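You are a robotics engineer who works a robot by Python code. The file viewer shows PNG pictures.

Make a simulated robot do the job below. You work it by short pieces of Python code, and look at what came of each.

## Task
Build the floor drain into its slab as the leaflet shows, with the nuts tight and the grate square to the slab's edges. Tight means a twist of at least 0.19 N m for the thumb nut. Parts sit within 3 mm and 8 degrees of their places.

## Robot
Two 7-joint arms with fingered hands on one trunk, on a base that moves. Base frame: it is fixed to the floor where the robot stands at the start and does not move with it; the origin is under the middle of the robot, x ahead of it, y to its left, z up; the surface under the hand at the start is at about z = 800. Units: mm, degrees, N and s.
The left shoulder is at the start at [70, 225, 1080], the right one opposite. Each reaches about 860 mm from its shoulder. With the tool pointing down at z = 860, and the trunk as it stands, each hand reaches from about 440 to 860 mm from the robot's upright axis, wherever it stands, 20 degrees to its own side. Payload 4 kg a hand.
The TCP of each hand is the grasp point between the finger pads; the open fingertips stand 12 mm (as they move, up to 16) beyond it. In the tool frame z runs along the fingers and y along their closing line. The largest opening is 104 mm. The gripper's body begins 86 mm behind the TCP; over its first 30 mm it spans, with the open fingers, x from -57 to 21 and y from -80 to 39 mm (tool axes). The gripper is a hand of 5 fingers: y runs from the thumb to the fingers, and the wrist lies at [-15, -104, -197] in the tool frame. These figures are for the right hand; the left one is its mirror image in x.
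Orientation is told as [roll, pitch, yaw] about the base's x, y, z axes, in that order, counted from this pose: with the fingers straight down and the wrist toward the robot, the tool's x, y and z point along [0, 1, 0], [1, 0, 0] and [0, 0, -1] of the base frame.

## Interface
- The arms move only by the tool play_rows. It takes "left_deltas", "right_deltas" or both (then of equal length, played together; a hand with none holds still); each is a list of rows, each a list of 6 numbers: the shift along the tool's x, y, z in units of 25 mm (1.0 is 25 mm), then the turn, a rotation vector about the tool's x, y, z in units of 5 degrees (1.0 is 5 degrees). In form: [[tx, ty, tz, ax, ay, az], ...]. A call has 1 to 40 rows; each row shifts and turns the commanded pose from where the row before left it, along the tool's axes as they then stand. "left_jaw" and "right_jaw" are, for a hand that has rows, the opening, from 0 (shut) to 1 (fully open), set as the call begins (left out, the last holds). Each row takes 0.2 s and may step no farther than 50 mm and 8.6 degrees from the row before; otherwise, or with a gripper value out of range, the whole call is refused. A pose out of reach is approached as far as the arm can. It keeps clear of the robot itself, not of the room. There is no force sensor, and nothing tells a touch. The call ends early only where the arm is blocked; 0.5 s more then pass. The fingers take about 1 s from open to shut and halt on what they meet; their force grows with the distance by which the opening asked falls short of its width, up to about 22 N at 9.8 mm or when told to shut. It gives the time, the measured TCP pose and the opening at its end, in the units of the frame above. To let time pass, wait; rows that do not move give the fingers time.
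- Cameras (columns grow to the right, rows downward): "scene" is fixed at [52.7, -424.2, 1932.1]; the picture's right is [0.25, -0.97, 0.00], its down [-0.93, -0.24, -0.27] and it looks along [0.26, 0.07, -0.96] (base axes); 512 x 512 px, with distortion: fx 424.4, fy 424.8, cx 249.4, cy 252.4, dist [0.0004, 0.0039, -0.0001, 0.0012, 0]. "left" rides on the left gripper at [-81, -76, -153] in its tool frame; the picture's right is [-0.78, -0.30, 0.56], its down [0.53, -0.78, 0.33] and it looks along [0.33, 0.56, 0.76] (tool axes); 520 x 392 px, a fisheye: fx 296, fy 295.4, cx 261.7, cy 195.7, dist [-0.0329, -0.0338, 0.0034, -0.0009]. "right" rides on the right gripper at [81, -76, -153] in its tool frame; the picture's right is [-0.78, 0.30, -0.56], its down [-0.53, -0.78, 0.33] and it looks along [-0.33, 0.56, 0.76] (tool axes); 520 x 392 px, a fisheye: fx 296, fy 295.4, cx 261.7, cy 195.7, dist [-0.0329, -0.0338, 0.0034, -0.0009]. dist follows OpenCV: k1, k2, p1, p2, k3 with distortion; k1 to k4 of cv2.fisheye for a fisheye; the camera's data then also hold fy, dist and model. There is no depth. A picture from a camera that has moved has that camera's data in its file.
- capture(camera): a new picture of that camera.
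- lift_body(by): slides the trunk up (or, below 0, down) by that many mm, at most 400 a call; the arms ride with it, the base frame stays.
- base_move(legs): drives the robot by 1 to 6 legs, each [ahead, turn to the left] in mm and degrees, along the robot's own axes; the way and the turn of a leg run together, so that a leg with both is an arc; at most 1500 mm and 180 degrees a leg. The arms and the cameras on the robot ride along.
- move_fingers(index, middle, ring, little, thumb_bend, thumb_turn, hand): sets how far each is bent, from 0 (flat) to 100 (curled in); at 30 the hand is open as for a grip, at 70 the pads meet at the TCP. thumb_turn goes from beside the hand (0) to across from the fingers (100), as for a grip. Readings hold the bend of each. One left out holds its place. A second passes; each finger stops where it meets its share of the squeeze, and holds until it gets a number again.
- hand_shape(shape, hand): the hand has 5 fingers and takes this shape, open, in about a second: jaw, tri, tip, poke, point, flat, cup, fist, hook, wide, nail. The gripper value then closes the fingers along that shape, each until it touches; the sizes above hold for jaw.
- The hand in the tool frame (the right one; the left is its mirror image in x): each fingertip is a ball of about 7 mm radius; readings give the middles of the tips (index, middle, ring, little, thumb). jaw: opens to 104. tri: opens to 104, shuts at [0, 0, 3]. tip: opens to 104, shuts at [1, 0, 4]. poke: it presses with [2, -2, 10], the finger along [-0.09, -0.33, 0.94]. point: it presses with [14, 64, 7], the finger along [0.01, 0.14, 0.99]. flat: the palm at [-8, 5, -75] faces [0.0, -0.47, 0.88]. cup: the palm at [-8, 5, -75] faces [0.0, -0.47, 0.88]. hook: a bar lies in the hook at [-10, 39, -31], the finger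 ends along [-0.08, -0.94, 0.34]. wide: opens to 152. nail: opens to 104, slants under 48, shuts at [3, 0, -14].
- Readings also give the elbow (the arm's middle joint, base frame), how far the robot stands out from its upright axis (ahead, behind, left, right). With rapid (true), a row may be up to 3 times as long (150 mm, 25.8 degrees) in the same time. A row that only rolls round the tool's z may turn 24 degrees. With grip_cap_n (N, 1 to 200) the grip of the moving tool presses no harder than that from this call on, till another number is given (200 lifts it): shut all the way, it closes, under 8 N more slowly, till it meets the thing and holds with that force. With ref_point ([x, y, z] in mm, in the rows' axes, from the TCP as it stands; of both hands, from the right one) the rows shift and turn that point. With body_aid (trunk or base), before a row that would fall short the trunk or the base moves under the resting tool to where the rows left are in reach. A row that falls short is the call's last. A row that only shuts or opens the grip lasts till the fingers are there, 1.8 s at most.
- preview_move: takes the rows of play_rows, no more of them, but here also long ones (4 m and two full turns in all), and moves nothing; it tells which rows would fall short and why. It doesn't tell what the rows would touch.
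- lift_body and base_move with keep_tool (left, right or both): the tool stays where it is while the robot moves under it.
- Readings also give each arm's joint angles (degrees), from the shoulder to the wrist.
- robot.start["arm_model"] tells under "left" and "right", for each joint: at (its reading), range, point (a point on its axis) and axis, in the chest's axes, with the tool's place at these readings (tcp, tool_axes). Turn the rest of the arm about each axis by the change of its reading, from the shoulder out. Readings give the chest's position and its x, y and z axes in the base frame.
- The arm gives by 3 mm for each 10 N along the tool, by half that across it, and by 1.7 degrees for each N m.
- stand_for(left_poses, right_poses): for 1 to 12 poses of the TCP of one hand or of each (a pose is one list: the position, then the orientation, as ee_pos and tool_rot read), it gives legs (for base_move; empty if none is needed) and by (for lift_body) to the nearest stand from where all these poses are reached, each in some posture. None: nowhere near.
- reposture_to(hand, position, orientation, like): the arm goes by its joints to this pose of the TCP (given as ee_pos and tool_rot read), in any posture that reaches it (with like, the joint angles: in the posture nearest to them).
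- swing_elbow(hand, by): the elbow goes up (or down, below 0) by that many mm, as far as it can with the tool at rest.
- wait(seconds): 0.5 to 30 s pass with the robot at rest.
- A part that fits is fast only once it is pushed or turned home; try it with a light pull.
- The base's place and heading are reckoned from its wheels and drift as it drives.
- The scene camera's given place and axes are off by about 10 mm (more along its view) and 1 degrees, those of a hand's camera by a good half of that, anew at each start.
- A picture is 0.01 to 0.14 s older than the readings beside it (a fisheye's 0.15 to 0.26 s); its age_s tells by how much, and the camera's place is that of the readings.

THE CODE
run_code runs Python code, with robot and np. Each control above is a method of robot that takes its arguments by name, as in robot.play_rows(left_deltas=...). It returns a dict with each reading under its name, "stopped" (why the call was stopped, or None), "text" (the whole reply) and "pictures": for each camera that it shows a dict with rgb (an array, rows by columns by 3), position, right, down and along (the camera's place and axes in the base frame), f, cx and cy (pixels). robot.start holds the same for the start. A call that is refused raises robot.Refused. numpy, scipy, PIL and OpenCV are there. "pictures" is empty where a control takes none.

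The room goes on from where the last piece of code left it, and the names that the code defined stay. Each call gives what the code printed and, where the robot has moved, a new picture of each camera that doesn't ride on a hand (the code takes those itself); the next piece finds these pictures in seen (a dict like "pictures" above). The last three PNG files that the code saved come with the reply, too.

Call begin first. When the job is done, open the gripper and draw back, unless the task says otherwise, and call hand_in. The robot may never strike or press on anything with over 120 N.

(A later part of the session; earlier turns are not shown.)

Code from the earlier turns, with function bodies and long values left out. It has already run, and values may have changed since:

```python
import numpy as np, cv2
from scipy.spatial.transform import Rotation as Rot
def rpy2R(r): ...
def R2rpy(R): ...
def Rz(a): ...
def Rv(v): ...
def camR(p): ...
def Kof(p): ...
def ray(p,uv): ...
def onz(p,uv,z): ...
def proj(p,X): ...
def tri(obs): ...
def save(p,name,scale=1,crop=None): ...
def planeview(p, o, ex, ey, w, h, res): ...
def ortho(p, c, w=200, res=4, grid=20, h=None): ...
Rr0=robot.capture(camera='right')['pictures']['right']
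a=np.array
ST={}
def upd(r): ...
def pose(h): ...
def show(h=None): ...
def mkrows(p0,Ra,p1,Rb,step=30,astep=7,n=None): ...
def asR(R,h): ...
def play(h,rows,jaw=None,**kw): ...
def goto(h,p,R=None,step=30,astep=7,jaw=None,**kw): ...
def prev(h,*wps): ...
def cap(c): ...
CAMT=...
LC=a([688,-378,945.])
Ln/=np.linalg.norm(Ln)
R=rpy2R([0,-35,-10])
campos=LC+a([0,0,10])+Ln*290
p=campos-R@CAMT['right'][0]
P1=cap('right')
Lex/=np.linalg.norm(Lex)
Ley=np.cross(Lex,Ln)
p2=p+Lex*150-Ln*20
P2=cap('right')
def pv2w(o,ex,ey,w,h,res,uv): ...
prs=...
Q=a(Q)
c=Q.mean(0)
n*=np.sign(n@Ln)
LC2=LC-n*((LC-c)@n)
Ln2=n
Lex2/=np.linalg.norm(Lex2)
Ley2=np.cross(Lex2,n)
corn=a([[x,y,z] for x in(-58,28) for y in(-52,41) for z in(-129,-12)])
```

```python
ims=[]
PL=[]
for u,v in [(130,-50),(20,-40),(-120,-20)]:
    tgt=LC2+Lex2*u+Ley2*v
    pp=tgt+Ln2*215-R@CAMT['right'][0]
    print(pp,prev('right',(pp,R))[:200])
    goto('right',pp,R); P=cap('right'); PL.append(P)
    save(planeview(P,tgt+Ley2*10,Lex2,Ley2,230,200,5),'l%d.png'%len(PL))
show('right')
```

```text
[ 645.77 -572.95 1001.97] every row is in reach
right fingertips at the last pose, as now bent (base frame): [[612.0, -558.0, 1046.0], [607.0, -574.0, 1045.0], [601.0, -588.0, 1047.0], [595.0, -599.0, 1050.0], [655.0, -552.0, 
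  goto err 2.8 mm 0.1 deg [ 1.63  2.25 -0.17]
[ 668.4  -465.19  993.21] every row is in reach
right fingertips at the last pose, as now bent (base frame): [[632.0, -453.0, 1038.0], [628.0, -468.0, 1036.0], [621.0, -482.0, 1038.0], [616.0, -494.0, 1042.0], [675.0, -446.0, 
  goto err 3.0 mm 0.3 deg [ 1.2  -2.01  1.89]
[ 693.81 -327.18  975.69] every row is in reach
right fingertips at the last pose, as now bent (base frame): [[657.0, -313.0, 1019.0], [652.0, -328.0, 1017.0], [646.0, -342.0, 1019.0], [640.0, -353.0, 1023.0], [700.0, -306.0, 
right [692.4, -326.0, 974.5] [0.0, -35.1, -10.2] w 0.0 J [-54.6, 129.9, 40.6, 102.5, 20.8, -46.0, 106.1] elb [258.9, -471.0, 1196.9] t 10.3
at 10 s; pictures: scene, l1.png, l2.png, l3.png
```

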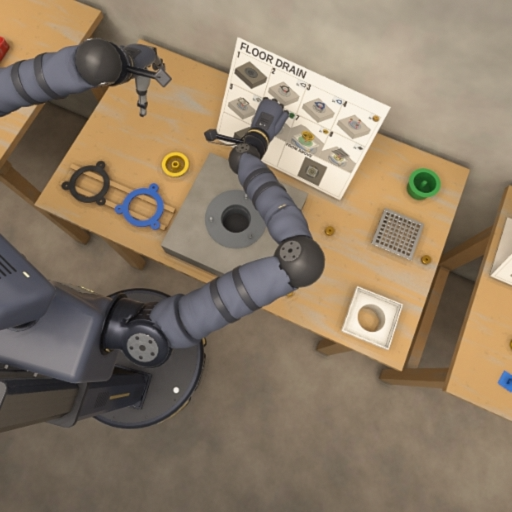

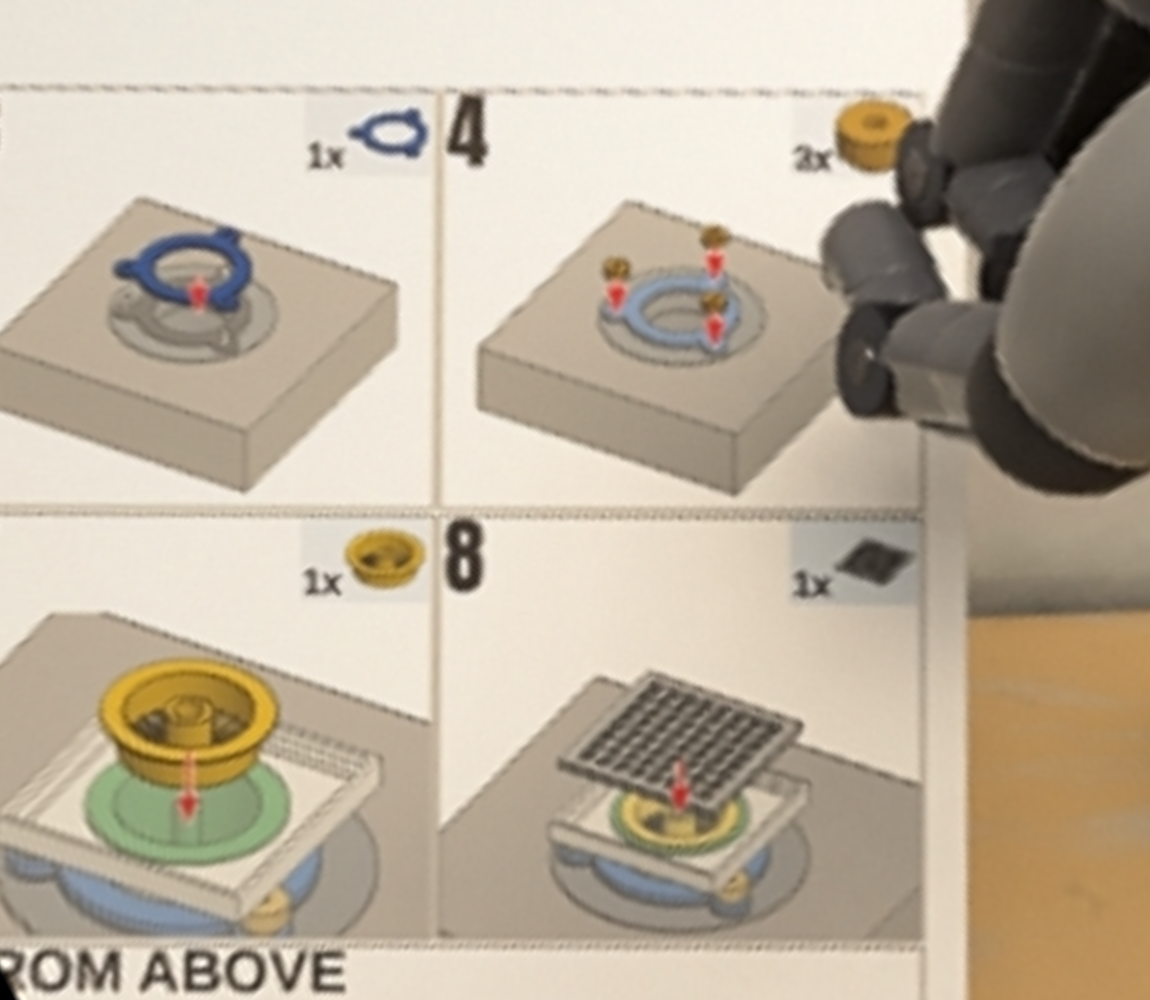

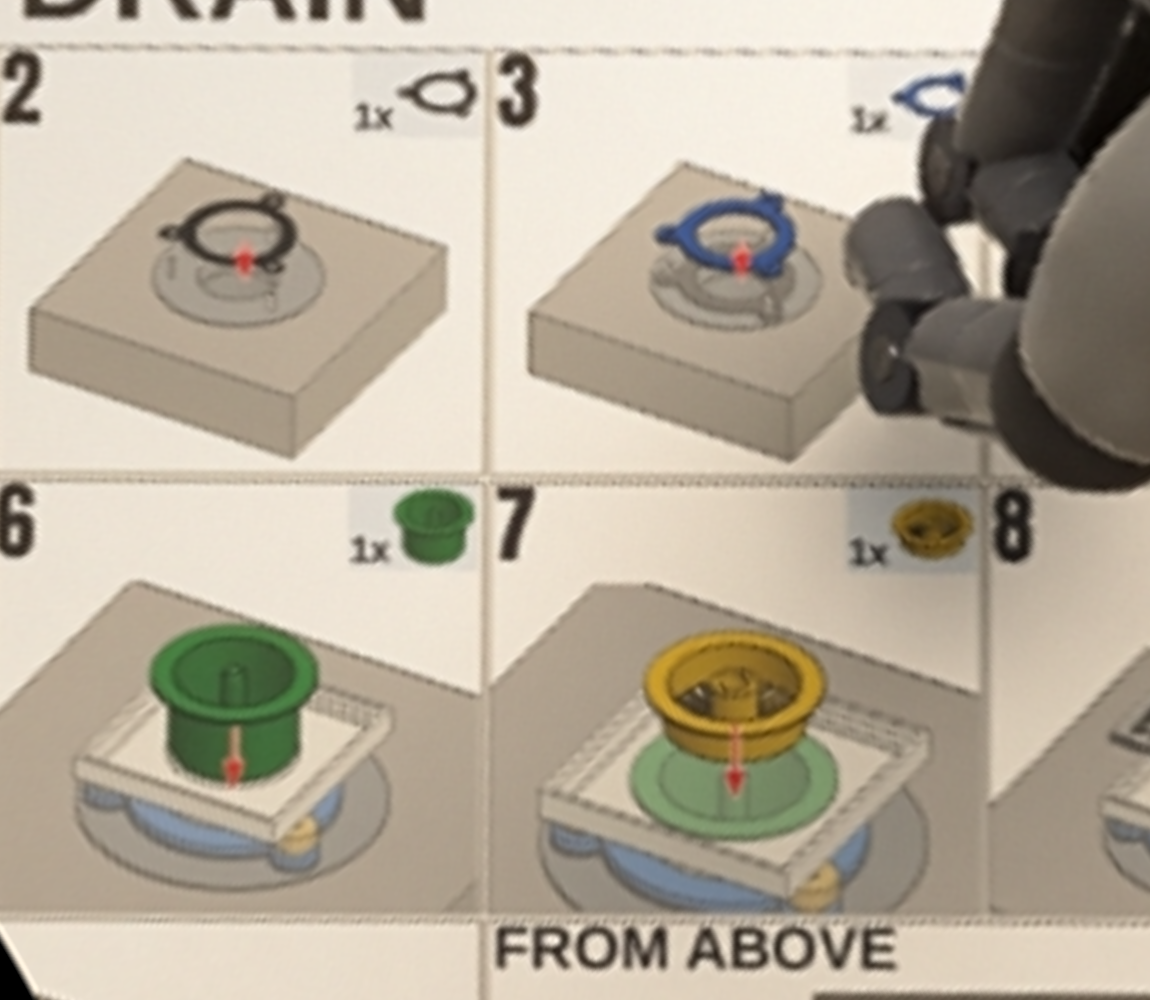

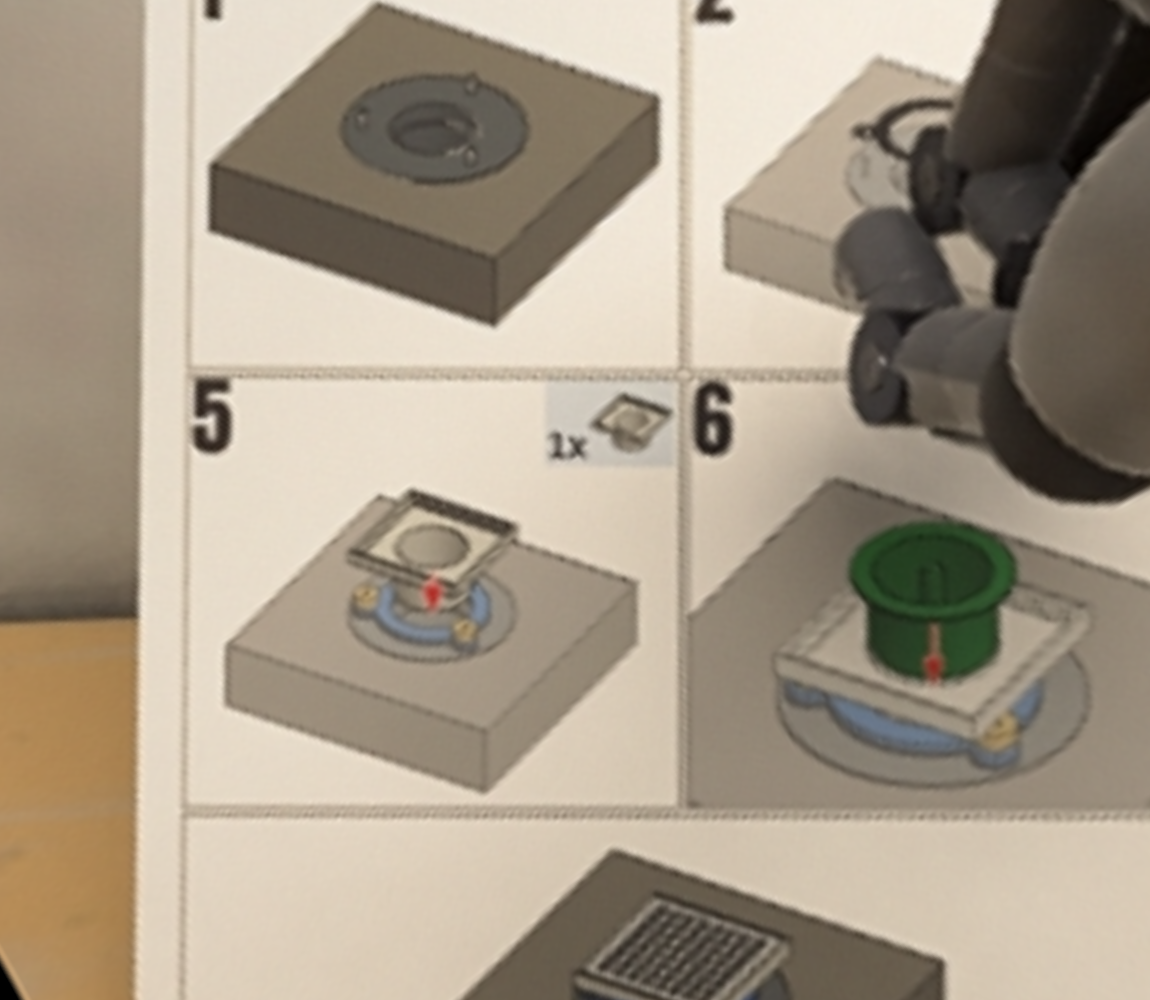

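```python
import datetime,time; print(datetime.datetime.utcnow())
lib3=r'''
CMD={}
def sync(h): CMD[h]=pose(h)
def integ(p,R,rows):
    p=p.copy();R=R.copy()
    for r in rows:
        p=p+R@np.array(r[:3])*25; R=R@Rv(np.array(r[3:])*5)
    return p,R
def perr(h):
    q,Rq=pose(h);p,R=CMD[h]
    return q-p,np.degrees(Rot.from_matrix(Rq@R.T).as_rotvec())
def go(h,p=None,R=None,step=30,astep=7,jaw=None,quiet=False,n=None,**kw):
    p0,Ra=CMD[h]; Rb=Ra if R is None else asR(R,h); p=p0 if p is None else np.array(p,float)
    r=play(h,mkrows(p0,Ra,p,Rb,step,astep,n),jaw,**kw)
    CMD[h]=(p.copy(),Rb.copy())
    e,ea=perr(h)
    if r.get('stopped'): print(r['text'][:600]); raise RuntimeError('stopped')
    if not quiet and (np.linalg.norm(e)>3 or np.linalg.norm(ea)>1.5): print('  go err',e,ea)
    return r
'''
open('lib3.py','w').write(lib3); exec(lib3)
sync('right');sync('left')
pA=a([520,-420,1020.])
r=go('right',pA,[0,0,0]);print(r['text']);print(perr('right'))
for i in range(6):
    go('right',pA+a([0,0,20.*((i+1)%2)]));print(perr('right'),ST['chest position'],ST['right_joint angles'])
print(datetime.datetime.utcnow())
```

```text
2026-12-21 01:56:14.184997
time_s: 13.0
left_ee_pos: [568.2, -75.5, 1152.7]
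left_tool_rot: [0.2, 0.0, -0.1]
left_grip_width: 103.9
left_shape: jaw
left_bend: [30.0, 30.0, 30.0, 30.0, 30.0, 97.0]
left_fingertips: [[-5.7, 58.1, 2.8], [10.6, 59.1, 3.8], [27.5, 60.2, 0.7], [43.3, 57.1, -19.3], [0.3, -59.4, 1.9]]
left_joint angles: [119.9, 1.1, -82.8, 67.0, -99.3, 93.7, -114.9]
left_elbow: [355.8, 213.0, 1246.0]
right_ee_pos: [519.8, -422.6, 1020.1]
right_tool_rot: [0.3, 0.1, 0.1]
right_grip_width: 0.0
right_shape: fist
right_bend: [100.0, 100.0, 100.0, 100.0, 86.0, 85.0]
right_fingertips: [[5.6, -4.9, -57.9], [-9.1, -7.2, -58.0], [-25.6, -8.7, -62.6], [-37.3, -9.7, -66.9], [19.7, 18.6, -19.5]]
right_joint angles: [-9.4, 118.0, 12.4, 103.2, 104.0, -50.5, 22.8]
right_elbow: [117.7, -513.0, 1236.4]
right joints allow a turn about the tool's z of: [140.0, -130.0]
trunk travel left (down, up): [-575.0, 365.0]
robot x, y, heading: [4.1, -1.8, -0.2]
stands out: [644.0, 270.0, 308.0, 590.0]
chest position: [-0.1, -0.1, 1080.5]
chest axes: [[1.0, 0.0, -0.0001], [0.0, 1.0, 0.0004], [0.0001, -0.0004, 1.0]]
(array([-0.2, -2.6,  0.1]), array([0.3, 0.1, 0.1]))
(array([ 0. , -1.4, -1.3]), array([0.2, 0.1, 0.1])) [0.1, 0.0, 1080.5] [-8.5, 118.9, 13.8, 102.1, 106.1, -52.7, 21.7]
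(array([ 0.4, -1.7, -0.9]), array([0.3, 0.1, 0.1])) [-0.1, 0.2, 1080.5] [-9.8, 118.0, 12.6, 103.4, 103.7, -50.3, 23.1]
(array([ 1.9,  1.9, -0.5]), array([0.2, 0.1, 0.1])) [0.7, 0.2, 1079.5] [-9.2, 119.2, 14.4, 102.0, 106.0, -52.5, 22.0]
(array([ 1. ,  0.1, -0.6]), array([0.3, 0.1, 0.1])) [0.9, -0.3, 1079.5] [-10.1, 118.1, 13.0, 103.5, 103.6, -50.3, 23.5]
(array([ 1.7,  0.5, -1.6]), array([0.2, 0.1, 0.1])) [0.2, -0.2, 1080.7] [-9.4, 119.0, 14.6, 101.9, 105.9, -52.6, 22.0]
(array([ 1.8, -1.3, -1.4]), array([0.3, 0.1, 0.1])) [0.4, -0.5, 1080.8] [-9.6, 118.5, 11.9, 103.4, 104.2, -49.7, 22.9]
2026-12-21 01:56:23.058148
at 18 s; pictures: scene
```

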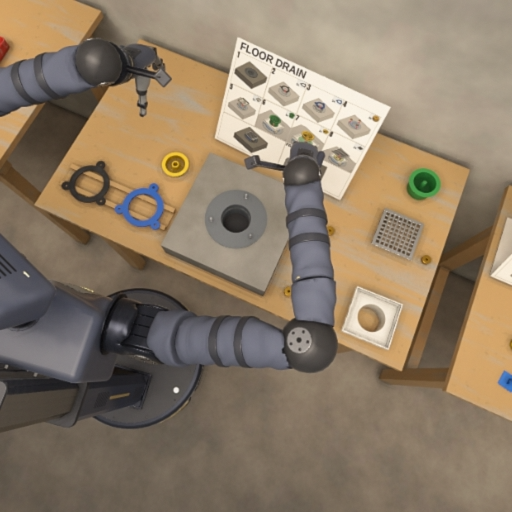

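```python
lib4=r'''
AM=robot.start['arm_model']
def fk(h,q,full=False):
    m=AM[h];R=np.eye(3);t=np.zeros(3);P=[];A=[]
    for i in range(7):
        ax=np.array(m['axis'][i]);ax=ax/np.linalg.norm(ax);pt=np.array(m['point'][i])
        P.append(R@pt+t);A.append(R@ax)
        Ri=cv2.Rodrigues(ax*np.radians(q[i]-m['at'][i]))[0]
        t=t+R@(pt-Ri@pt);R=R@Ri
    p=R@np.array(m['tcp'])+t;Rt=R@np.array(m['tool_axes']).T
    return (p,Rt,np.array(P),np.array(A)) if full else (p,Rt)
def ik(h,p,R,q0,it=60,margin=4):
    rg=np.array(AM[h]['range']);lo=rg[:,0]+margin;hi=rg[:,1]-margin;q=np.clip(np.array(q0,float),lo,hi)
    for i in range(it):
        pp,RR,P,A=fk(h,q,True)
        e=np.r_[p-pp,200*cv2.Rodrigues(R@RR.T)[0].ravel()]
        if np.linalg.norm(e)<0.3: return q,True
        J=np.r_[np.cross(A,pp-P).T,200*A.T]
        w=np.ones(7)
        for k in range(3):
            Jw=J*w; dq=w*(Jw.T@np.linalg.solve(Jw@Jw.T+100*np.eye(6),e))
            bad=((q<=lo)&(dq<0))|((q>=hi)&(dq>0))
            if not bad.any(): break
            w[bad]=0
        dq=np.degrees(dq);m=np.abs(dq).max()
        if m>15: dq*=15/m
        q=np.clip(q+dq,lo,hi)
    return q,False
'''
open('lib4.py','w').write(lib4); exec(lib4)
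print(fk('right',ST['right_joint angles'])[0]+ST['chest position'],ST['right_ee_pos'])
PICS=[]
def shot(h,tag=''):
    P=cap(h);P['cmd']=(CMD[h][0].copy(),CMD[h][1].copy());P['meas']=pose(h);P['h']=h;P['tag']=tag;P['shape']=ST[h+'_shape'];P['q']=ST[h+'_joint angles']
    PICS.append(P);return P
def lookpose(h,tgt,rpy,dist=230,pix=None):
    R=asR(rpy,h);t,C=CAMT[h]
    x=a([-0.35 if h=='right' else 0.35,-0.05,1]) if pix is None else a([pix[0],pix[1],1.])
    d=R@C@x;d/=np.linalg.norm(d)
    return a(tgt)-d*dist-R@t,R
for i,(tg,rp,d) in enumerate([([425,-290,870],[0,0,0],250),([516,-733,805],[0,0,-10],280),([265,-695,850],[0,0,-40],260)]):
    p,R=lookpose('right',tg,rp,d);print(p,prev('right',(p,R))[:60])
```

```text
[ 521.   -421.18 1019.34] [521.8, -421.3, 1018.6]
[ 384.7  -363.82  938.18] every row is in reach
right fingertips at the last pose, as 
[ 449.9  -795.43  899.73] every row is in reach
right fingertips at the last pose, as 
[ 183.3  -722.43  927.03] every row is in reach
right fingertips at the last pose, as
at 18 s; pictures: scene
```

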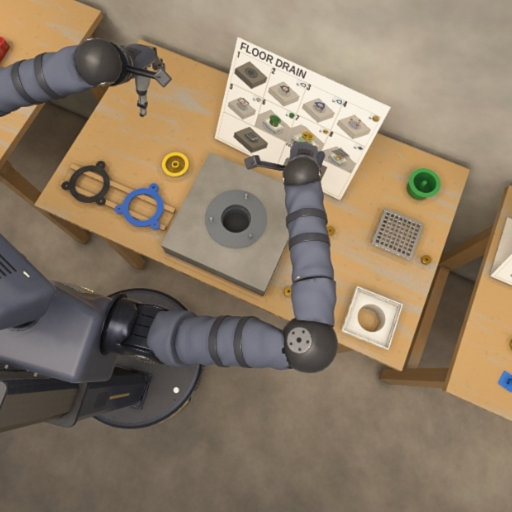

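```python
p,R=lookpose('right',[425,-290,870],[0,0,0],250)
go('right',p+a([0,0,40]),R);go('right',p);P=shot('right','flange');save(P,'a.png',2.5)
go('right',p+a([0,0,40]))
p,R=lookpose('right',[516,-733,805],[0,0,-10],300)
go('right',[p[0],p[1],980],R);go('right',p);P=shot('right','grate');save(P,'b.png',2.5)
go('right',[p[0],p[1],980])
p,R=lookpose('right',[265,-695,850],[0,0,-40],280)
go('right',[p[0],p[1],980],R);go('right',p);P=shot('right','frame');save(P,'c.png',2.5)
show('right')
```

```text
go err [-0.1   2.62 -3.88] [0.2 0.1 0.1]
  go err [ 1.47  1.85 -3.  ] [ 0.3  -0.05  0.1 ]
  go err [ 0.07  1.55 -2.92] [ 0.3  -0.05  0.2 ]
  go err [ 1.47  2.25 -5.6 ] [ 0.3  -0.05  0.1 ]
  go err [ 0.66  2.21 -7.5 ] [-0.1  -0.44  0.2 ]
  go err [ 2.76  0.91 -5.13] [-0.04 -0.36  0.2 ]
right [179.3, -715.1, 939.6] [0.2, -0.3, -39.8] w 0.0 J [52.4, 140.7, -80.0, 100.9, 118.5, -33.7, -3.3] elb [-121.7, -447.1, 1230.2] t 31.6
at 32 s; pictures: scene, a.png, b.png, c.png
```

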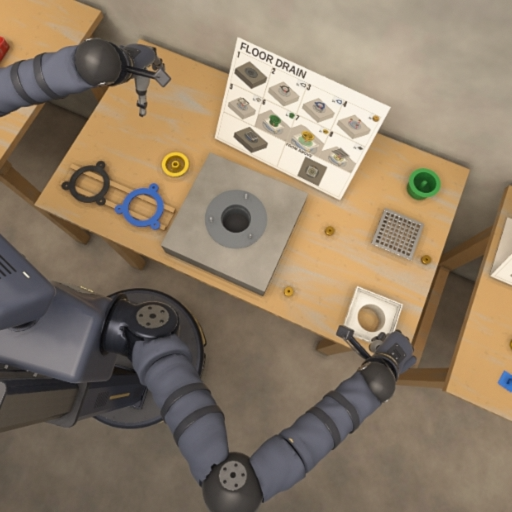

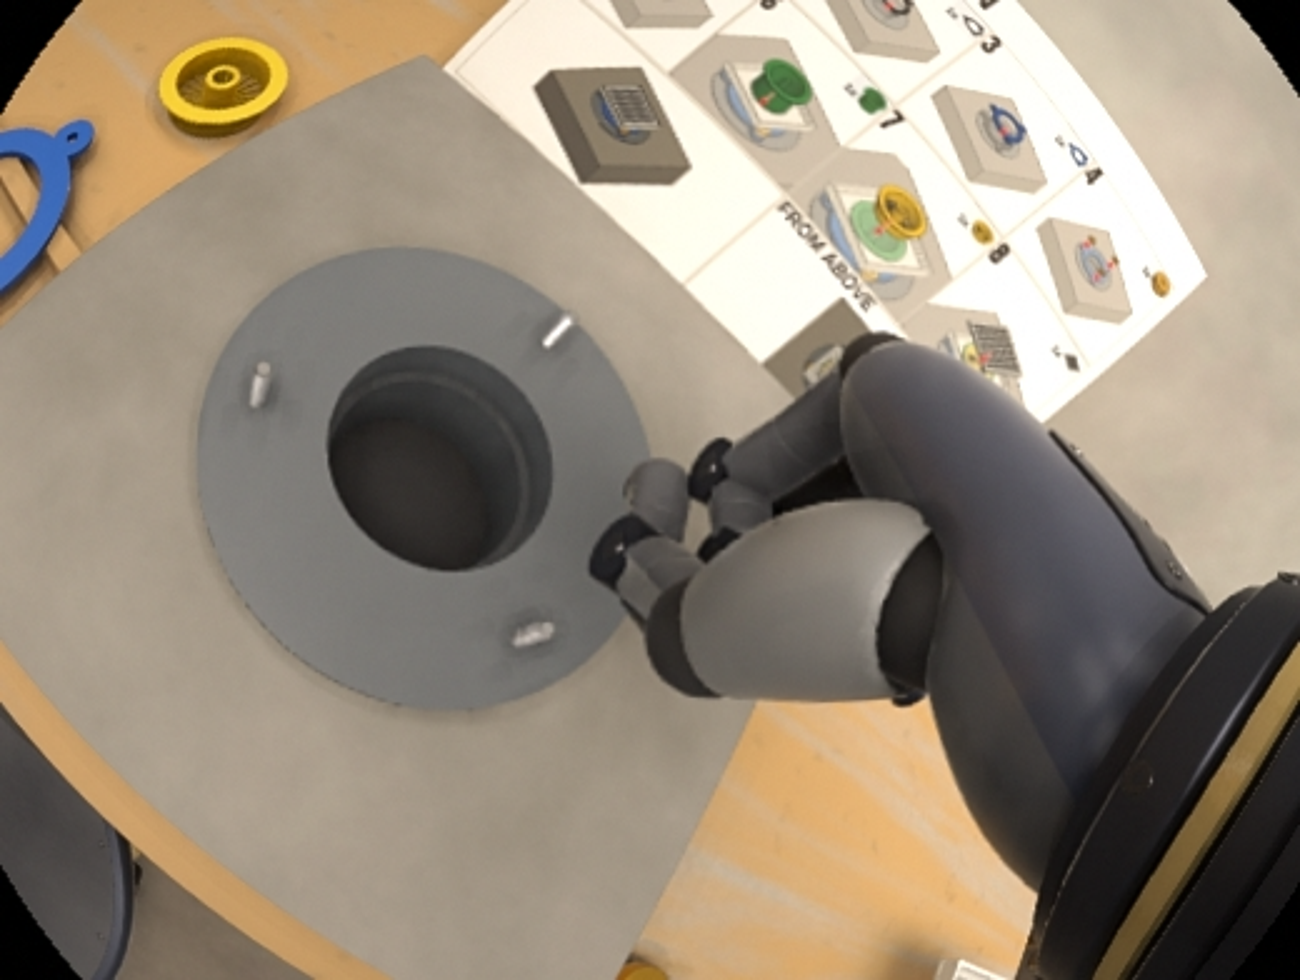

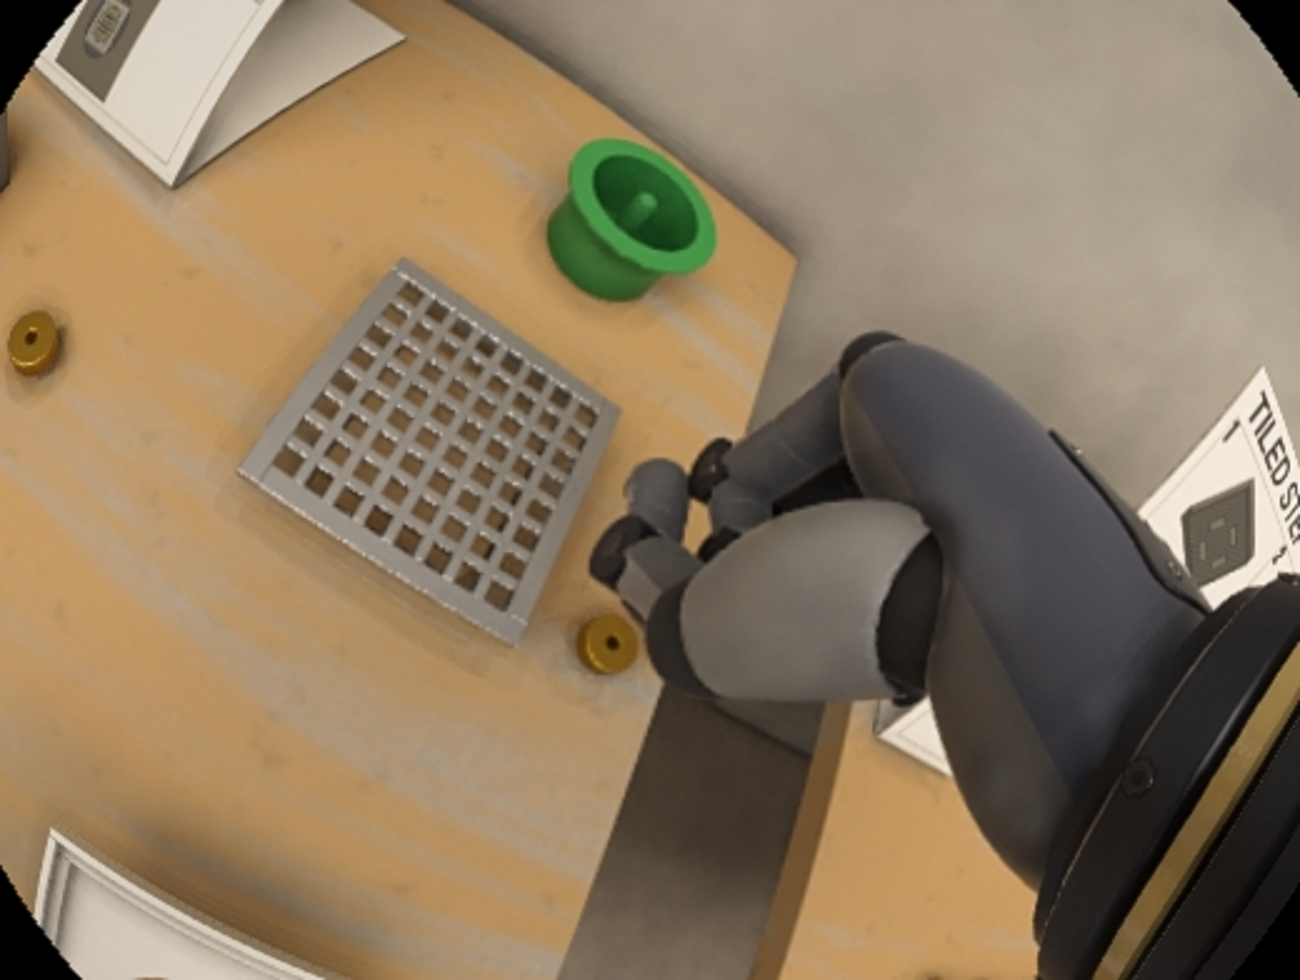

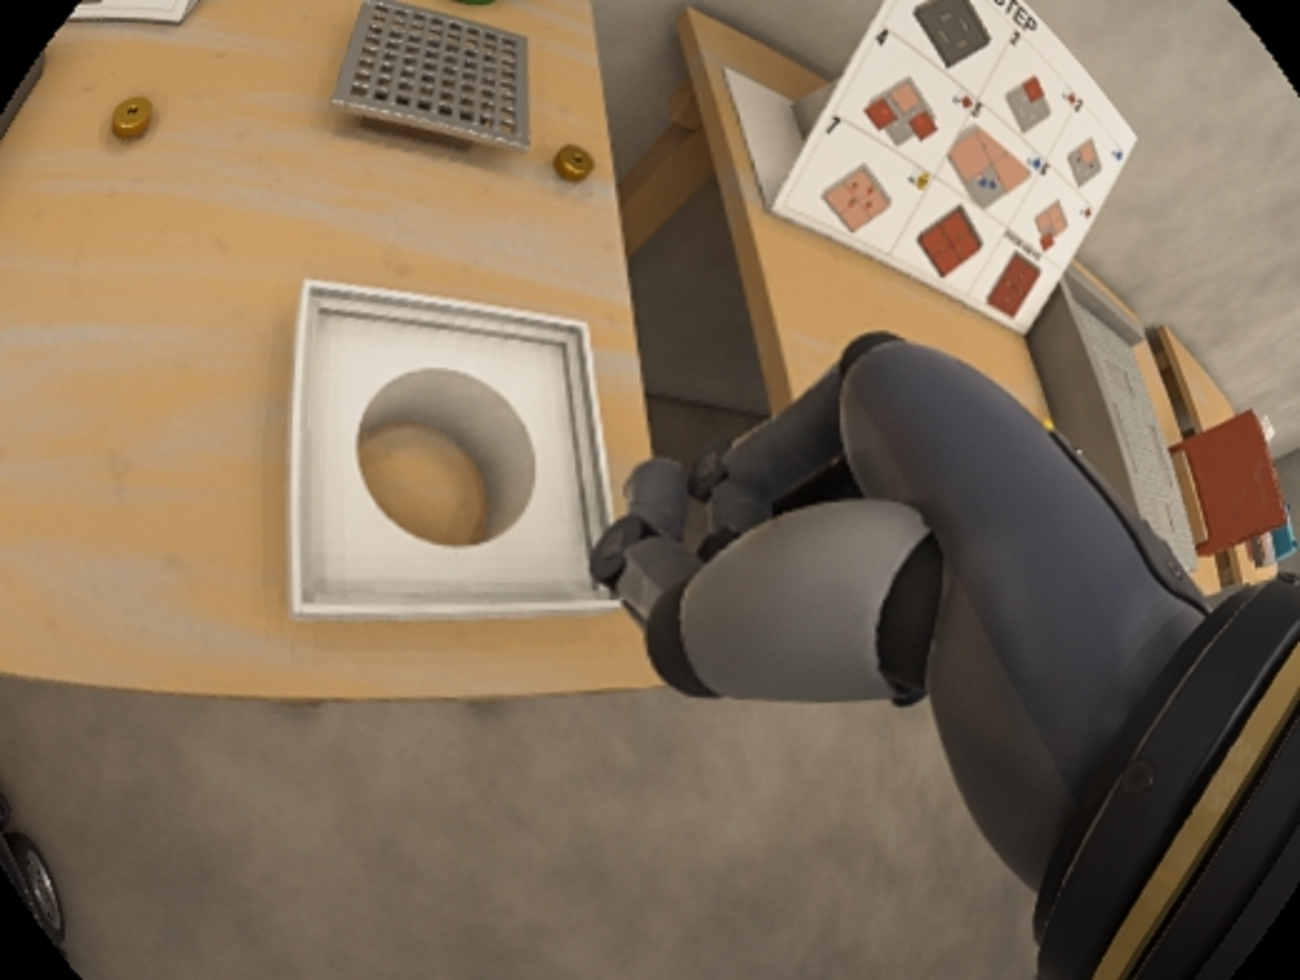

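```python
go('right',CMD['right'][0]+a([0,0,60]),quiet=True)
go('right',[400,-560,1020],[0,0,0],quiet=True);print(perr('right'));show('right')
E=[]
for i in range(24):
    go('right',[400,-560,1020+10*((i+1)%2)],quiet=True);E.append(np.r_[perr('right')])
print(a(E))
```

```text
(array([ 0.4,  0.1, -2.3]), array([ 0.2, -0.3,  0.1]))
right [400.4, -559.9, 1017.7] [0.2, -0.3, 0.1] w 0.0 J [35.5, 120.7, -37.1, 100.8, 121.3, -51.1, -10.7] elb [-8.7, -515.2, 1218.5] t 35.2
[[-0.8 -0.2 -3.5  0.2 -0.3  0.1]
 [-0.4  0.8 -2.4  0.2 -0.3  0. ]
 [ 0.   0.7 -2.8  0.2 -0.3  0. ]
 [ 2.2  0.9 -3.4  0.2 -0.3  0. ]
 [ 2.4  1.7 -4.1  0.2 -0.2  0. ]
 [ 2.4 -0.2 -3.2  0.3 -0.3  0. ]
 [ 0.2  1.7 -2.7  0.2 -0.3  0. ]
 [ 0.8  1.5 -3.   0.2 -0.2  0. ]
 [ 1.   1.7 -2.1  0.2 -0.3  0. ]
 [ 1.8  1.4 -3.   0.2 -0.3  0.1]
 [ 1.7  1.6 -3.4  0.2 -0.3  0. ]
 [ 2.4  1.  -2.8  0.2 -0.3  0.1]
 [ 1.3  0.5 -3.   0.2 -0.3  0. ]
 [ 0.5  1.2 -3.7  0.2 -0.3  0. ]
 [ 1.5  1.3 -2.7  0.2 -0.2  0. ]
 [ 1.4  0.8 -3.8  0.2 -0.3  0. ]
 [ 0.1  1.8 -3.8  0.2 -0.3  0. ]
 [ 1.3  3.3 -1.8  0.2 -0.2  0.1]
 [ 2.1  2.5 -2.5  0.2 -0.2  0. ]
 [ 0.6  1.5 -2.5  0.2 -0.3  0. ]
 [ 1.1  1.1 -1.4  0.2 -0.3  0. ]
 [ 0.7 -0.2 -2.3  0.2 -0.3  0. ]
 [ 0.2  0.3 -3.4  0.2 -0.3  0. ]
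 [ 0.3  1.5 -2.9  0.3 -0.2  0. ]]
at 50 s; pictures: scene
```

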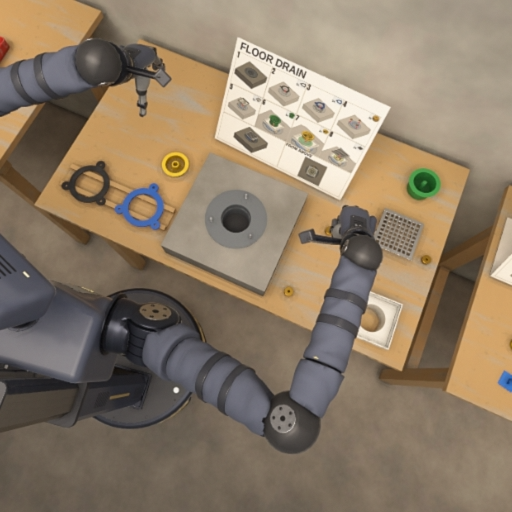

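```python
for i in range(4):
    play('right',[[0]*6]);print(perr('right'),ST['time_s'])
for i in range(4):
    play('right',[[0,0,0.02,0,0,0],[0,0,-0.02,0,0,0]]);print(perr('right'),ST['time_s'])
for i in range(3):
    r=upd(robot.wait(seconds=0.5));print(perr('right'),ST['time_s'])
```

```text
(array([ 0.3,  1.8, -2.6]), array([ 0.2, -0.3,  0. ])) 50.5
(array([ 0.4,  1.6, -2.6]), array([ 0.2, -0.3,  0. ])) 50.8
(array([ 0.4,  1.7, -2.5]), array([ 0.2, -0.3,  0. ])) 51.1
(array([ 0.4,  1.6, -2.6]), array([ 0.2, -0.3,  0. ])) 51.4
(array([ 0.5,  1.3, -2.8]), array([ 0.2, -0.3,  0. ])) 51.9
(array([ 2.1,  1. , -3.8]), array([ 0.2, -0.3,  0. ])) 52.4
(array([ 0.4,  0.9, -2.2]), array([ 0.2, -0.3,  0. ])) 53.1
(array([ 0.3,  0.8, -2.1]), array([ 0.2, -0.3,  0. ])) 53.6
(array([ 0.3,  0.8, -2.2]), array([ 0.2, -0.3,  0. ])) 54.1
(array([ 0.3,  0.8, -2.2]), array([ 0.2, -0.3,  0. ])) 54.6
(array([ 0.3,  0.8, -2.2]), array([ 0.2, -0.3,  0. ])) 55.1
at 55 s; pictures: scene
```

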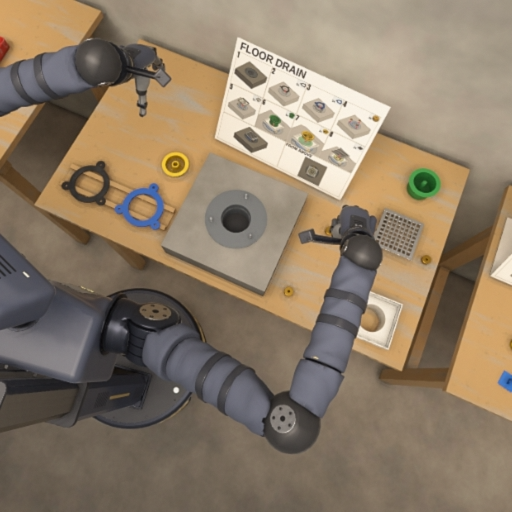

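```python
lib5=r'''
def refine(h,n=5,apply=True):
    E=[];A=[]
    for i in range(n):
        play(h,[[0,0,-0.08,0,0,0],[0,0,0.08,0,0,0],[0]*6]);e,ea=perr(h);E.append(e);A.append(ea)
    e=np.mean(E,0);ea=np.mean(A,0)
    if apply: CMD[h]=(CMD[h][0]+e,Rv(ea)@CMD[h][1])
    return e,ea
def gop(h,p,R=None,n=5,**kw):
    R=CMD[h][1] if R is None else asR(R,h)
    go(h,p,R,quiet=True,**kw);e=refine(h,n);go(h,p,R,quiet=True);return e
'''
open('lib5.py','w').write(lib5); exec(lib5)
print(refine('right'))
Pf=PICS[0]
studs=[]
for u1,u2 in [((565,322),(263,167)),((263,370),(100,196)),((546,630),(213,313))]:
    X,e=tri([(Pf,a(u1)/2.5),(Rr0,a(u2)/2)]);print(X,e);studs.append(X)
print(tri([(Pf,a([565,322])/2.5),(P1,a([100,895])/2.5)]))
print('slab corner',tri([(Pf,a([425,55])/2.5),(Rr0,a([226,38])/2)]),tri([(P2,a([183,716])/2.5),(Rr0,a([474,264])/2)]))
for dz in [0,100,200,300]:
    for s_ in [[485,-295,900],[390,-230,900],[385,-335,900]]:
        q0=ik('right',a(s_)-[0,0,1080+dz],rpy2R([0,0,0]),[-10,80,40,110,90,-70,20])
        out=[]
        for sg in(1,-1):
            q=q0[0];y=0
            while abs(y)<200:
                q2,ok=ik('right',a(s_)-[0,0,1080+dz],rpy2R([0,0,y+sg*10]),q)
                if not ok:break
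                q=q2;y+=sg*10
            out.append(y)
        print(dz,s_,q0[1],q0[0].round(),out)
```

```text
(array([ 0.5 ,  1.78, -3.46]), array([ 0.2 , -0.3 ,  0.04]))
[ 494.69 -311.25  889.21] [array([ 1. , -1.8]), array([-0.7,  1.3])]
[ 407.27 -237.08  889.76] [array([ 0.1, -0.2]), array([-0.1,  0.1])]
[ 385.92 -350.79  893.92] [array([ 1.4, -1.7]), array([-0.9,  1.1])]
(array([ 499.85, -311.52,  881.32]), [array([-0.7, -0.8]), array([1.2, 1. ])])
slab corner (array([ 616.52, -175.13,  862.38]), [array([ 0.1, -0.5]), array([-0.1,  0.4])]) (array([ 552.23, -473.58,  872.44]), [array([1.5, 2.5]), array([-0.4, -1.4])])
0 [485, -295, 900] True [-32. 118.  25. 127.  67. -48.  69.] [160, -110]
0 [390, -230, 900] False [-32. 122.  31. 140.  71. -56.  80.] [0, 0]
0 [385, -335, 900] False [-22.  77.  33. 140.  67. -79.  43.] [200, 0]
100 [485, -295, 900] True [-52. 119.  26. 125.  42. -43.  86.] [120, -60]
100 [390, -230, 900] False [-56. 123.  30. 140.  37. -55. 100.] [0, 0]
100 [385, -335, 900] True [-25.  64.  16. 140.  44. -72.  39.] [200, 0]
200 [485, -295, 900] True [ 11.  54. -28. 117.  29. -65.  42.] [200, -110]
200 [390, -230, 900] True [ -2.  52. -30. 135.  13. -75.  53.] [200, -90]
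200 [385, -335, 900] True [-25.  50.   5. 130.  29. -63.  31.] [200, -110]
300 [485, -295, 900] True [  5.  45. -29. 103.  19. -53.  38.] [190, -200]
300 [390, -230, 900] True [-12.  38. -25. 120.   3. -61.  43.] [200, -110]
300 [385, -335, 900] True [-24.  38.  -2. 116.  21. -51.  22.] [200, -140]
at 59 s; pictures: scene
```

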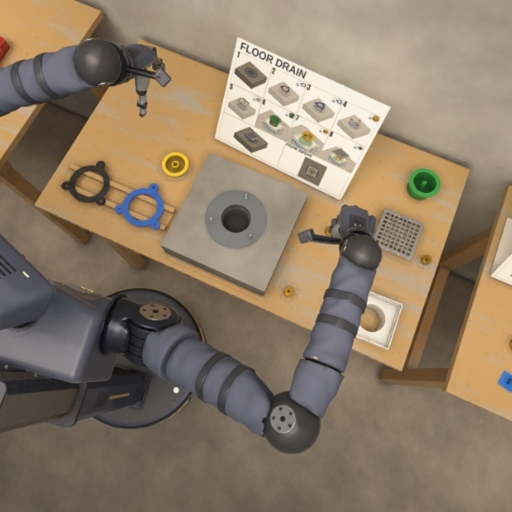

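```python
upd(robot.lift_body(by=250));show();print(ST['chest position'])
CH=a([0,0,1330.])
qr,ok=ik('right',a([420,-450,1100])-CH,rpy2R([0,0,0]),[0,50,-20,120,30,-65,40]);print(qr,ok,fk('right',qr,True)[2][3]+CH)
ql,ok=ik('left',a([480,100,1100])-CH,rpy2R([0,0,0]),[0,50,20,120,-30,65,-40]);print(ql,ok,fk('left',ql,True)[2][3]+CH)
```

```text
left [568.6, -76.5, 1399.9] [0.2, 0.1, -0.1] w 103.9 J [120.0, 1.0, -82.8, 66.7, -99.2, 93.8, -115.0] elb [355.2, 211.2, 1499.1] t 62.5
right [401.6, -558.2, 1265.1] [0.2, -0.3, 0.1] w 0.0 J [35.3, 121.1, -36.9, 101.4, 121.4, -50.8, -10.3] elb [-9.1, -513.4, 1469.4] t 62.5
[1.4, -0.7, 1327.3]
[-32.61  67.59  39.96 122.1   65.64 -68.73  17.75] True [  21.4  -534.77 1226.01]
[  57.41   34.61  -60.98  126.01 -144.79  102.35 -110.33] True [ 312.24  398.3  1186.53]
at 63 s; pictures: scene
```

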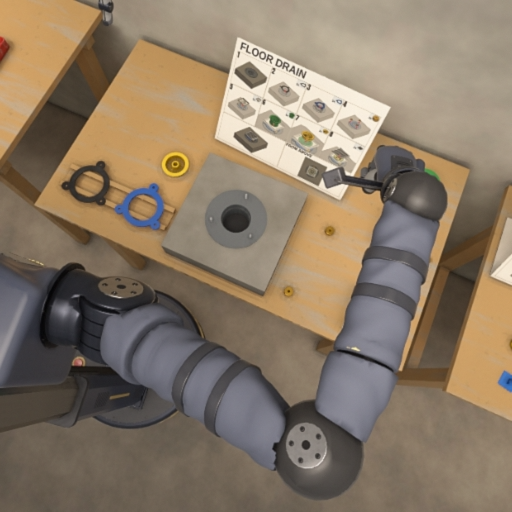

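```python
ql,ok=ik('left',a([480,150,1100])-CH,rpy2R([0,0,0]),[0,50,20,120,-30,-65,-40]);print(ql,ok,fk('left',ql,True)[2][3]+CH)
sync('right');sync('left')
go('right',[450,-450,1050],[0,0,0],quiet=True);show('right')
ql,ok=ik('left',a([500,200,1200])-CH,rpy2R([0,0,0]),ql);print(ql,ok,fk('left',ql,True)[2][3]+CH)
try:
    r=upd(robot.reposture_to(hand='left',position=[500,200,1200],orientation=[0,0,0],like=[float(x) for x in ql]));sync('left')
except robot.Refused as e: print(e)
show()
```

```text
[  20.73  -19.     -2.45  128.8   -20.35 -111.    -10.67] False [ 198.92  117.   1045.48]
right [448.0, -451.3, 1052.9] [0.0, 0.4, 0.1] w 0.0 J [7.9, 101.3, -31.6, 115.7, 65.8, -31.7, 38.9] elb [76.4, -552.4, 1386.4] t 64.9
[  33.36  -19.      5.27  129.38  -22.08 -111.    -18.87] False [ 258.41  119.56 1079.81]
left [500.1, 200.2, 1199.0] [-0.3, 0.1, 0.1] w 103.6 J [69.8, 51.3, -52.4, 124.9, 57.1, -98.3, 59.8] elb [279.5, 473.6, 1269.2] t 69.8
right [450.2, -450.3, 1052.8] [0.1, 0.2, 0.1] w 0.0 J [7.8, 101.0, -31.5, 115.6, 65.5, -31.9, 38.9] elb [82.7, -552.6, 1384.4] t 69.8
at 70 s; pictures: scene
```

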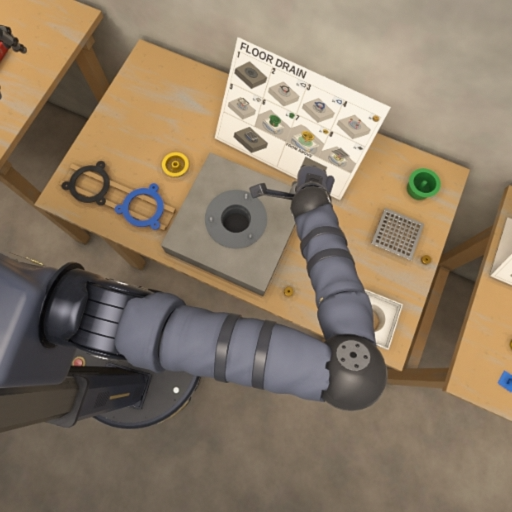

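```python
FL=a([428,-298,870.])
def handpts(h,p,R,shape='fist'):
    box={'fist':([-58,-52,-129],[28,41,-12]),'jaw':([-58,-68,-129],[24,74,11]),'wide':([-58,-92,-129],[23,94,-6])}[shape]
    c=[[x,y,z] for x in(box[0][0],box[1][0]) for y in(box[0][1],box[1][1]) for z in(box[0][2],box[1][2])]
    c+=[[81+x,-76+y,-153+z] for x in(-25,25) for y in(-25,25) for z in(-25,25)]
    c+=[[-15+x,-104+y,-197+z] for x in(-50,50) for y in(-50,50) for z in(-50,50)]
    c=a(c,float)
    if h=='left': c[:,0]*=-1
    return p+c@R.T
def clear(h,p,R,shape='fist'):
    X=handpts(h,p,R,shape);return X[:,2].min().round(),((X-LC2)@Ln2).min().round()
views=[([470,-310,870],[0,0,0],300),([520,-330,880],[0,-20,0],300),([520,-330,880],[15,-25,20],290),([480,-310,870],[-15,-15,30],300),
([470,-310,870],[0,0,45],280),([440,-300,870],[0,0,90],270),([440,-300,870],[15,-10,120],280),([440,-300,870],[-15,10,75],270),([470,-310,870],[20,0,50],300),
([440,-300,870],[0,15,20],270),([470,-310,870],[-20,0,0],300),([440,-300,870],[0,0,-40],270),([440,-300,870],[10,-10,-75],280),([440,-300,870],[0,0,-20],240),([500,-320,870],[10,-10,10],360)]
for tg,rp,d in views:
    p,R=lookpose('right',tg,rp,d);print(rp,p,clear('right',p,R),ik('right',p-CH,R,[0,50,-20,120,30,-65,40]))
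```

```text
[0, 0, 0] [ 406.44 -382.38  982.42] (np.float64(994.0), np.float64(233.0)) (array([-34.26,  73.22,  11.4 , 126.12,  39.82, -49.76,  42.77]), True)
[0, -20, 0] [ 421.82 -402.38  963.9 ] (np.float64(957.0), np.float64(218.0)) (array([-42.52,  58.33,  14.29, 122.23,  13.25, -27.86,  47.47]), True)
[15, -25, 20] [ 470.74 -451.15  928.73] (np.float64(904.0), np.float64(129.0)) (array([ 16.87,  80.  , -58.43,  80.47,  13.39,  32.32,  67.38]), True)
[-15, -15, 30] [ 418.7  -392.53  976.54] (np.float64(967.0), np.float64(223.0)) (array([-58.04,  74.56,  24.22, 121.29,  26.45, -15.45,  24.32]), True)
[0, 0, 45] [ 483.22 -399.95  964.73] (np.float64(977.0), np.float64(140.0)) (array([ 12.51,  68.22, -22.54,  93.66,  92.42, -53.27, -42.83]), True)
[0, 0, 90] [ 513.25 -349.61  955.88] (np.float64(968.0), np.float64(123.0)) (array([ 38.46,  50.54, -36.14,  71.7 ,  95.66, -85.28, -85.4 ]), True)
[15, -10, 120] [ 555.28 -309.7   932.09] (np.float64(920.0), np.float64(17.0)) (array([  68.07,   17.14,  -53.48,    6.  ,   83.1 , -111.  , -128.2 ]), False)
[-15, 10, 75] [ 478.81 -342.65  978.98] (np.float64(976.0), np.float64(182.0)) (array([ 23.58,  66.72, -33.87, 105.13,  80.82, -60.49, -58.07]), True)
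[20, 0, 50] [ 510.7  -427.13  950.88] (np.float64(942.0), np.float64(95.0)) (array([ 36.1 ,  51.76, -27.26,  55.62,  98.45, -83.86, -59.68]), True)
[0, 15, 20] [ 440.91 -377.61  965.79] (np.float64(967.0), np.float64(179.0)) (array([ 10.01,  66.91, -20.82, 108.92,  63.11, -66.63,   5.98]), True)
[-20, 0, 0] [ 406.44 -339.57 1000.4 ] (np.float64(1002.0), np.float64(261.0)) (array([ -0.58,  60.39, -20.82, 135.96,  15.26, -84.99,  41.22]), True)
[0, 0, -40] [ 354.92 -324.22  955.88] (np.float64(968.0), np.float64(281.0)) (array([-16.27,  44.36, -11.76, 138.  ,   1.72, -94.6 ,  73.45]), True)
[10, -10, -75] [ 337.26 -257.72  939.97] (np.float64(933.0), np.float64(315.0)) (array([ -14.53,   14.58,  -28.19,  131.57,  -45.49, -109.73,   91.41]), True)
[0, 0, -20] [ 381.15 -357.44  929.34] (np.float64(941.0), np.float64(243.0)) (array([-23.55,  56.05,  -5.04, 129.12,  14.42, -67.55,  61.27]), True)
[10, -10, 10] [ 402.58 -437.02 1002.55] (np.float64(995.0), np.float64(226.0)) (array([-61.86,  68.68,  40.89, 113.41,  90.12, -27.71, -11.35]), True)
at 70 s; pictures: none, as the robot has not moved
```

```python
views[6]=([420,-300,870],[0,0,115],290)
views[2]=([500,-330,890],[12,-25,20],300)
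def reach(h,*wps):
    p0,Ra=CMD[h];rows=[]
    for p,R in wps:
        Rb=Ra if R is None else asR(R,h); rows+=mkrows(p0,Ra,p,Rb,60,12); p0,Ra=a(p,float),Rb
    t=robot.preview_move(**{h+'_deltas':rows[:40]})['text']
    ok=t.startswith('every row is in reach')
    if not ok: print('   NOT:',t[:400])
    return ok
CAL=[]
for tg,rp,d in views:
    p,R=lookpose('right',tg,rp,d)
    if not reach('right',(p,R)): continue
    go('right',p,R,quiet=True);e=refine('right',5);P=shot('right','cal');CAL.append(P)
    print(rp,e,ST['right_joint angles'],ST['chest position'])
def sheet(ps,name,cols=4,sc=0.7):
    ims=[cv2.resize(p['rgb'] if isinstance(p,dict) else p,None,fx=sc,fy=sc,interpolation=cv2.INTER_AREA if sc<1 else cv2.INTER_CUBIC) for p in ps]
    while len(ims)%cols: ims.append(ims[0]*0)
    save(np.vstack([np.hstack(ims[i:i+cols]) for i in range(0,len(ims),cols)]),name)
sheet(CAL,'a.png')
```

```text
[0, 0, 0] (array([-1.64,  0.2 ,  2.44]), array([0.1, 0.2, 0.1])) [7.7, 93.5, -42.0, 126.4, 32.3, -37.5, 66.1] [-0.1, 1.0, 1331.3]
[0, -20, 0] (array([-0.66, -0.1 ,  0.42]), array([ 0.13, -0.06,  0.05])) [7.6, 92.6, -58.1, 122.3, -32.0, -34.7, 118.7] [-0.2, 1.0, 1331.3]
   NOT: right hand would fall short: row 2, 3 (row 2: joint 7 at its end (1 is at the shoulder); short by 8.0 mm and 4.0 degrees; another posture of the arm reaches the last pose; with body_aid the robot looks for a place from which the rows are in reach)
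right fingertips at the last pose, as now bent (base frame): [[415.0, -468.0, 999.0], [420.0, -483.0, 995.0], [423.0, -498.0, 995.0], [426.0, -511.0, 99
[-15, -15, 30] (array([ 1.04, -0.01, -0.56]), array([-0.16, -0.3 , -0.2 ])) [7.5, 96.2, -54.3, 121.5, -36.0, -18.3, 98.9] [-0.2, 1.0, 1331.3]
[0, 0, 45] (array([-0.66,  0.41, -1.35]), array([-0.14,  0.42, -0.1 ])) [-57.1, 124.8, 3.6, 93.9, 19.2, 20.6, 68.7] [0.4, -1.2, 1327.3]
   NOT: right hand would fall short: row 3, 4 (row 3: joint 1 at its end (1 is at the shoulder); short by 9.0 mm and 7.0 degrees; another posture of the arm reaches the last pose; with body_aid the robot looks for a place from which the rows are in reach)
right fingertips at the last pose, as now bent (base frame): [[507.0, -355.0, 1015.0], [523.0, -357.0, 1015.0], [538.0, -359.0, 1019.0], [550.0, -360.0,
   NOT: right hand would fall short: row 4, 5, 6 (row 4: joint 1, 2 at its end (1 is at the shoulder); short by 10.0 mm and 9.0 degrees; another posture of the arm reaches the last pose; with body_aid the robot looks for a place from which the rows are in reach)
right fingertips at the last pose, as now bent (base frame): [[507.0, -331.0, 1032.0], [523.0, -326.0, 1032.0], [537.0, -321.0, 1036.0], [548.0, 
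[-15, 10, 75] (array([ 0.15, -0.93,  0.8 ]), array([-0. ,  0. ,  0.1])) [-53.2, 134.3, 4.0, 105.3, 6.6, 12.4, 54.9] [0.5, -1.3, 1327.3]
   NOT: right hand would fall short: row 3, 4 (row 3: joint 1 at its end (1 is at the shoulder); short by 13.0 mm and 6.0 degrees; another posture of the arm reaches the last pose; with body_aid the robot looks for a place from which the rows are in reach)
right fingertips at the last pose, as now bent (base frame): [[518.0, -440.0, 1007.0], [528.0, -451.0, 1002.0], [539.0, -463.0, 1001.0], [548.0, -472.0
[0, 15, 20] (array([ 0.65, -0.53,  0.73]), array([ 0.07, -0.19,  0.1 ])) [-51.5, 138.9, -5.2, 109.1, 36.2, -1.2, 84.5] [0.5, -1.2, 1327.3]
[-20, 0, 0] (array([-1.66,  0.27, -1.3 ]), array([0.3 , 0.3 , 0.26])) [-56.5, 126.0, 13.7, 136.2, 20.4, -64.0, 100.6] [0.4, -1.3, 1327.3]
[0, 0, -40] (array([1.68, 1.26, 0.82]), array([-0.38, -0.2 , -0.5 ])) [-67.0, 145.7, 6.7, 137.7, 23.1, -69.3, 167.6] [-0.3, 0.5, 1332.4]
   NOT: right hand would fall short: row 1, 2, 3, 4 (row 1: joint 1, 2 at its end (1 is at the shoulder); short by 17.0 mm and 9.0 degrees; another posture of the arm reaches the last pose; with body_aid the robot looks for a place from which the rows are in reach)
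right fingertips at the last pose, as now bent (base frame): [[329.0, -245.0, 996.0], [313.0, -248.0, 993.0], [298.0, -250.0, 994.0], [285.0, 
[0, 0, -20] (array([-0.55,  0.04, -0.42]), array([-0.25,  0.2 ,  0.2 ])) [-64.2, 128.4, 1.8, 129.6, 2.3, -54.7, 143.5] [0.5, -0.4, 1328.1]
[10, -10, 10] (array([-2.06,  5.  , -5.79]), array([-0.48,  0.53, -2.27])) [22.5, 102.7, -65.8, 115.2, -72.7, -1.0, 168.2] [1.3, 0.6, 1330.1]
at 126 s; pictures: scene, a.png
```

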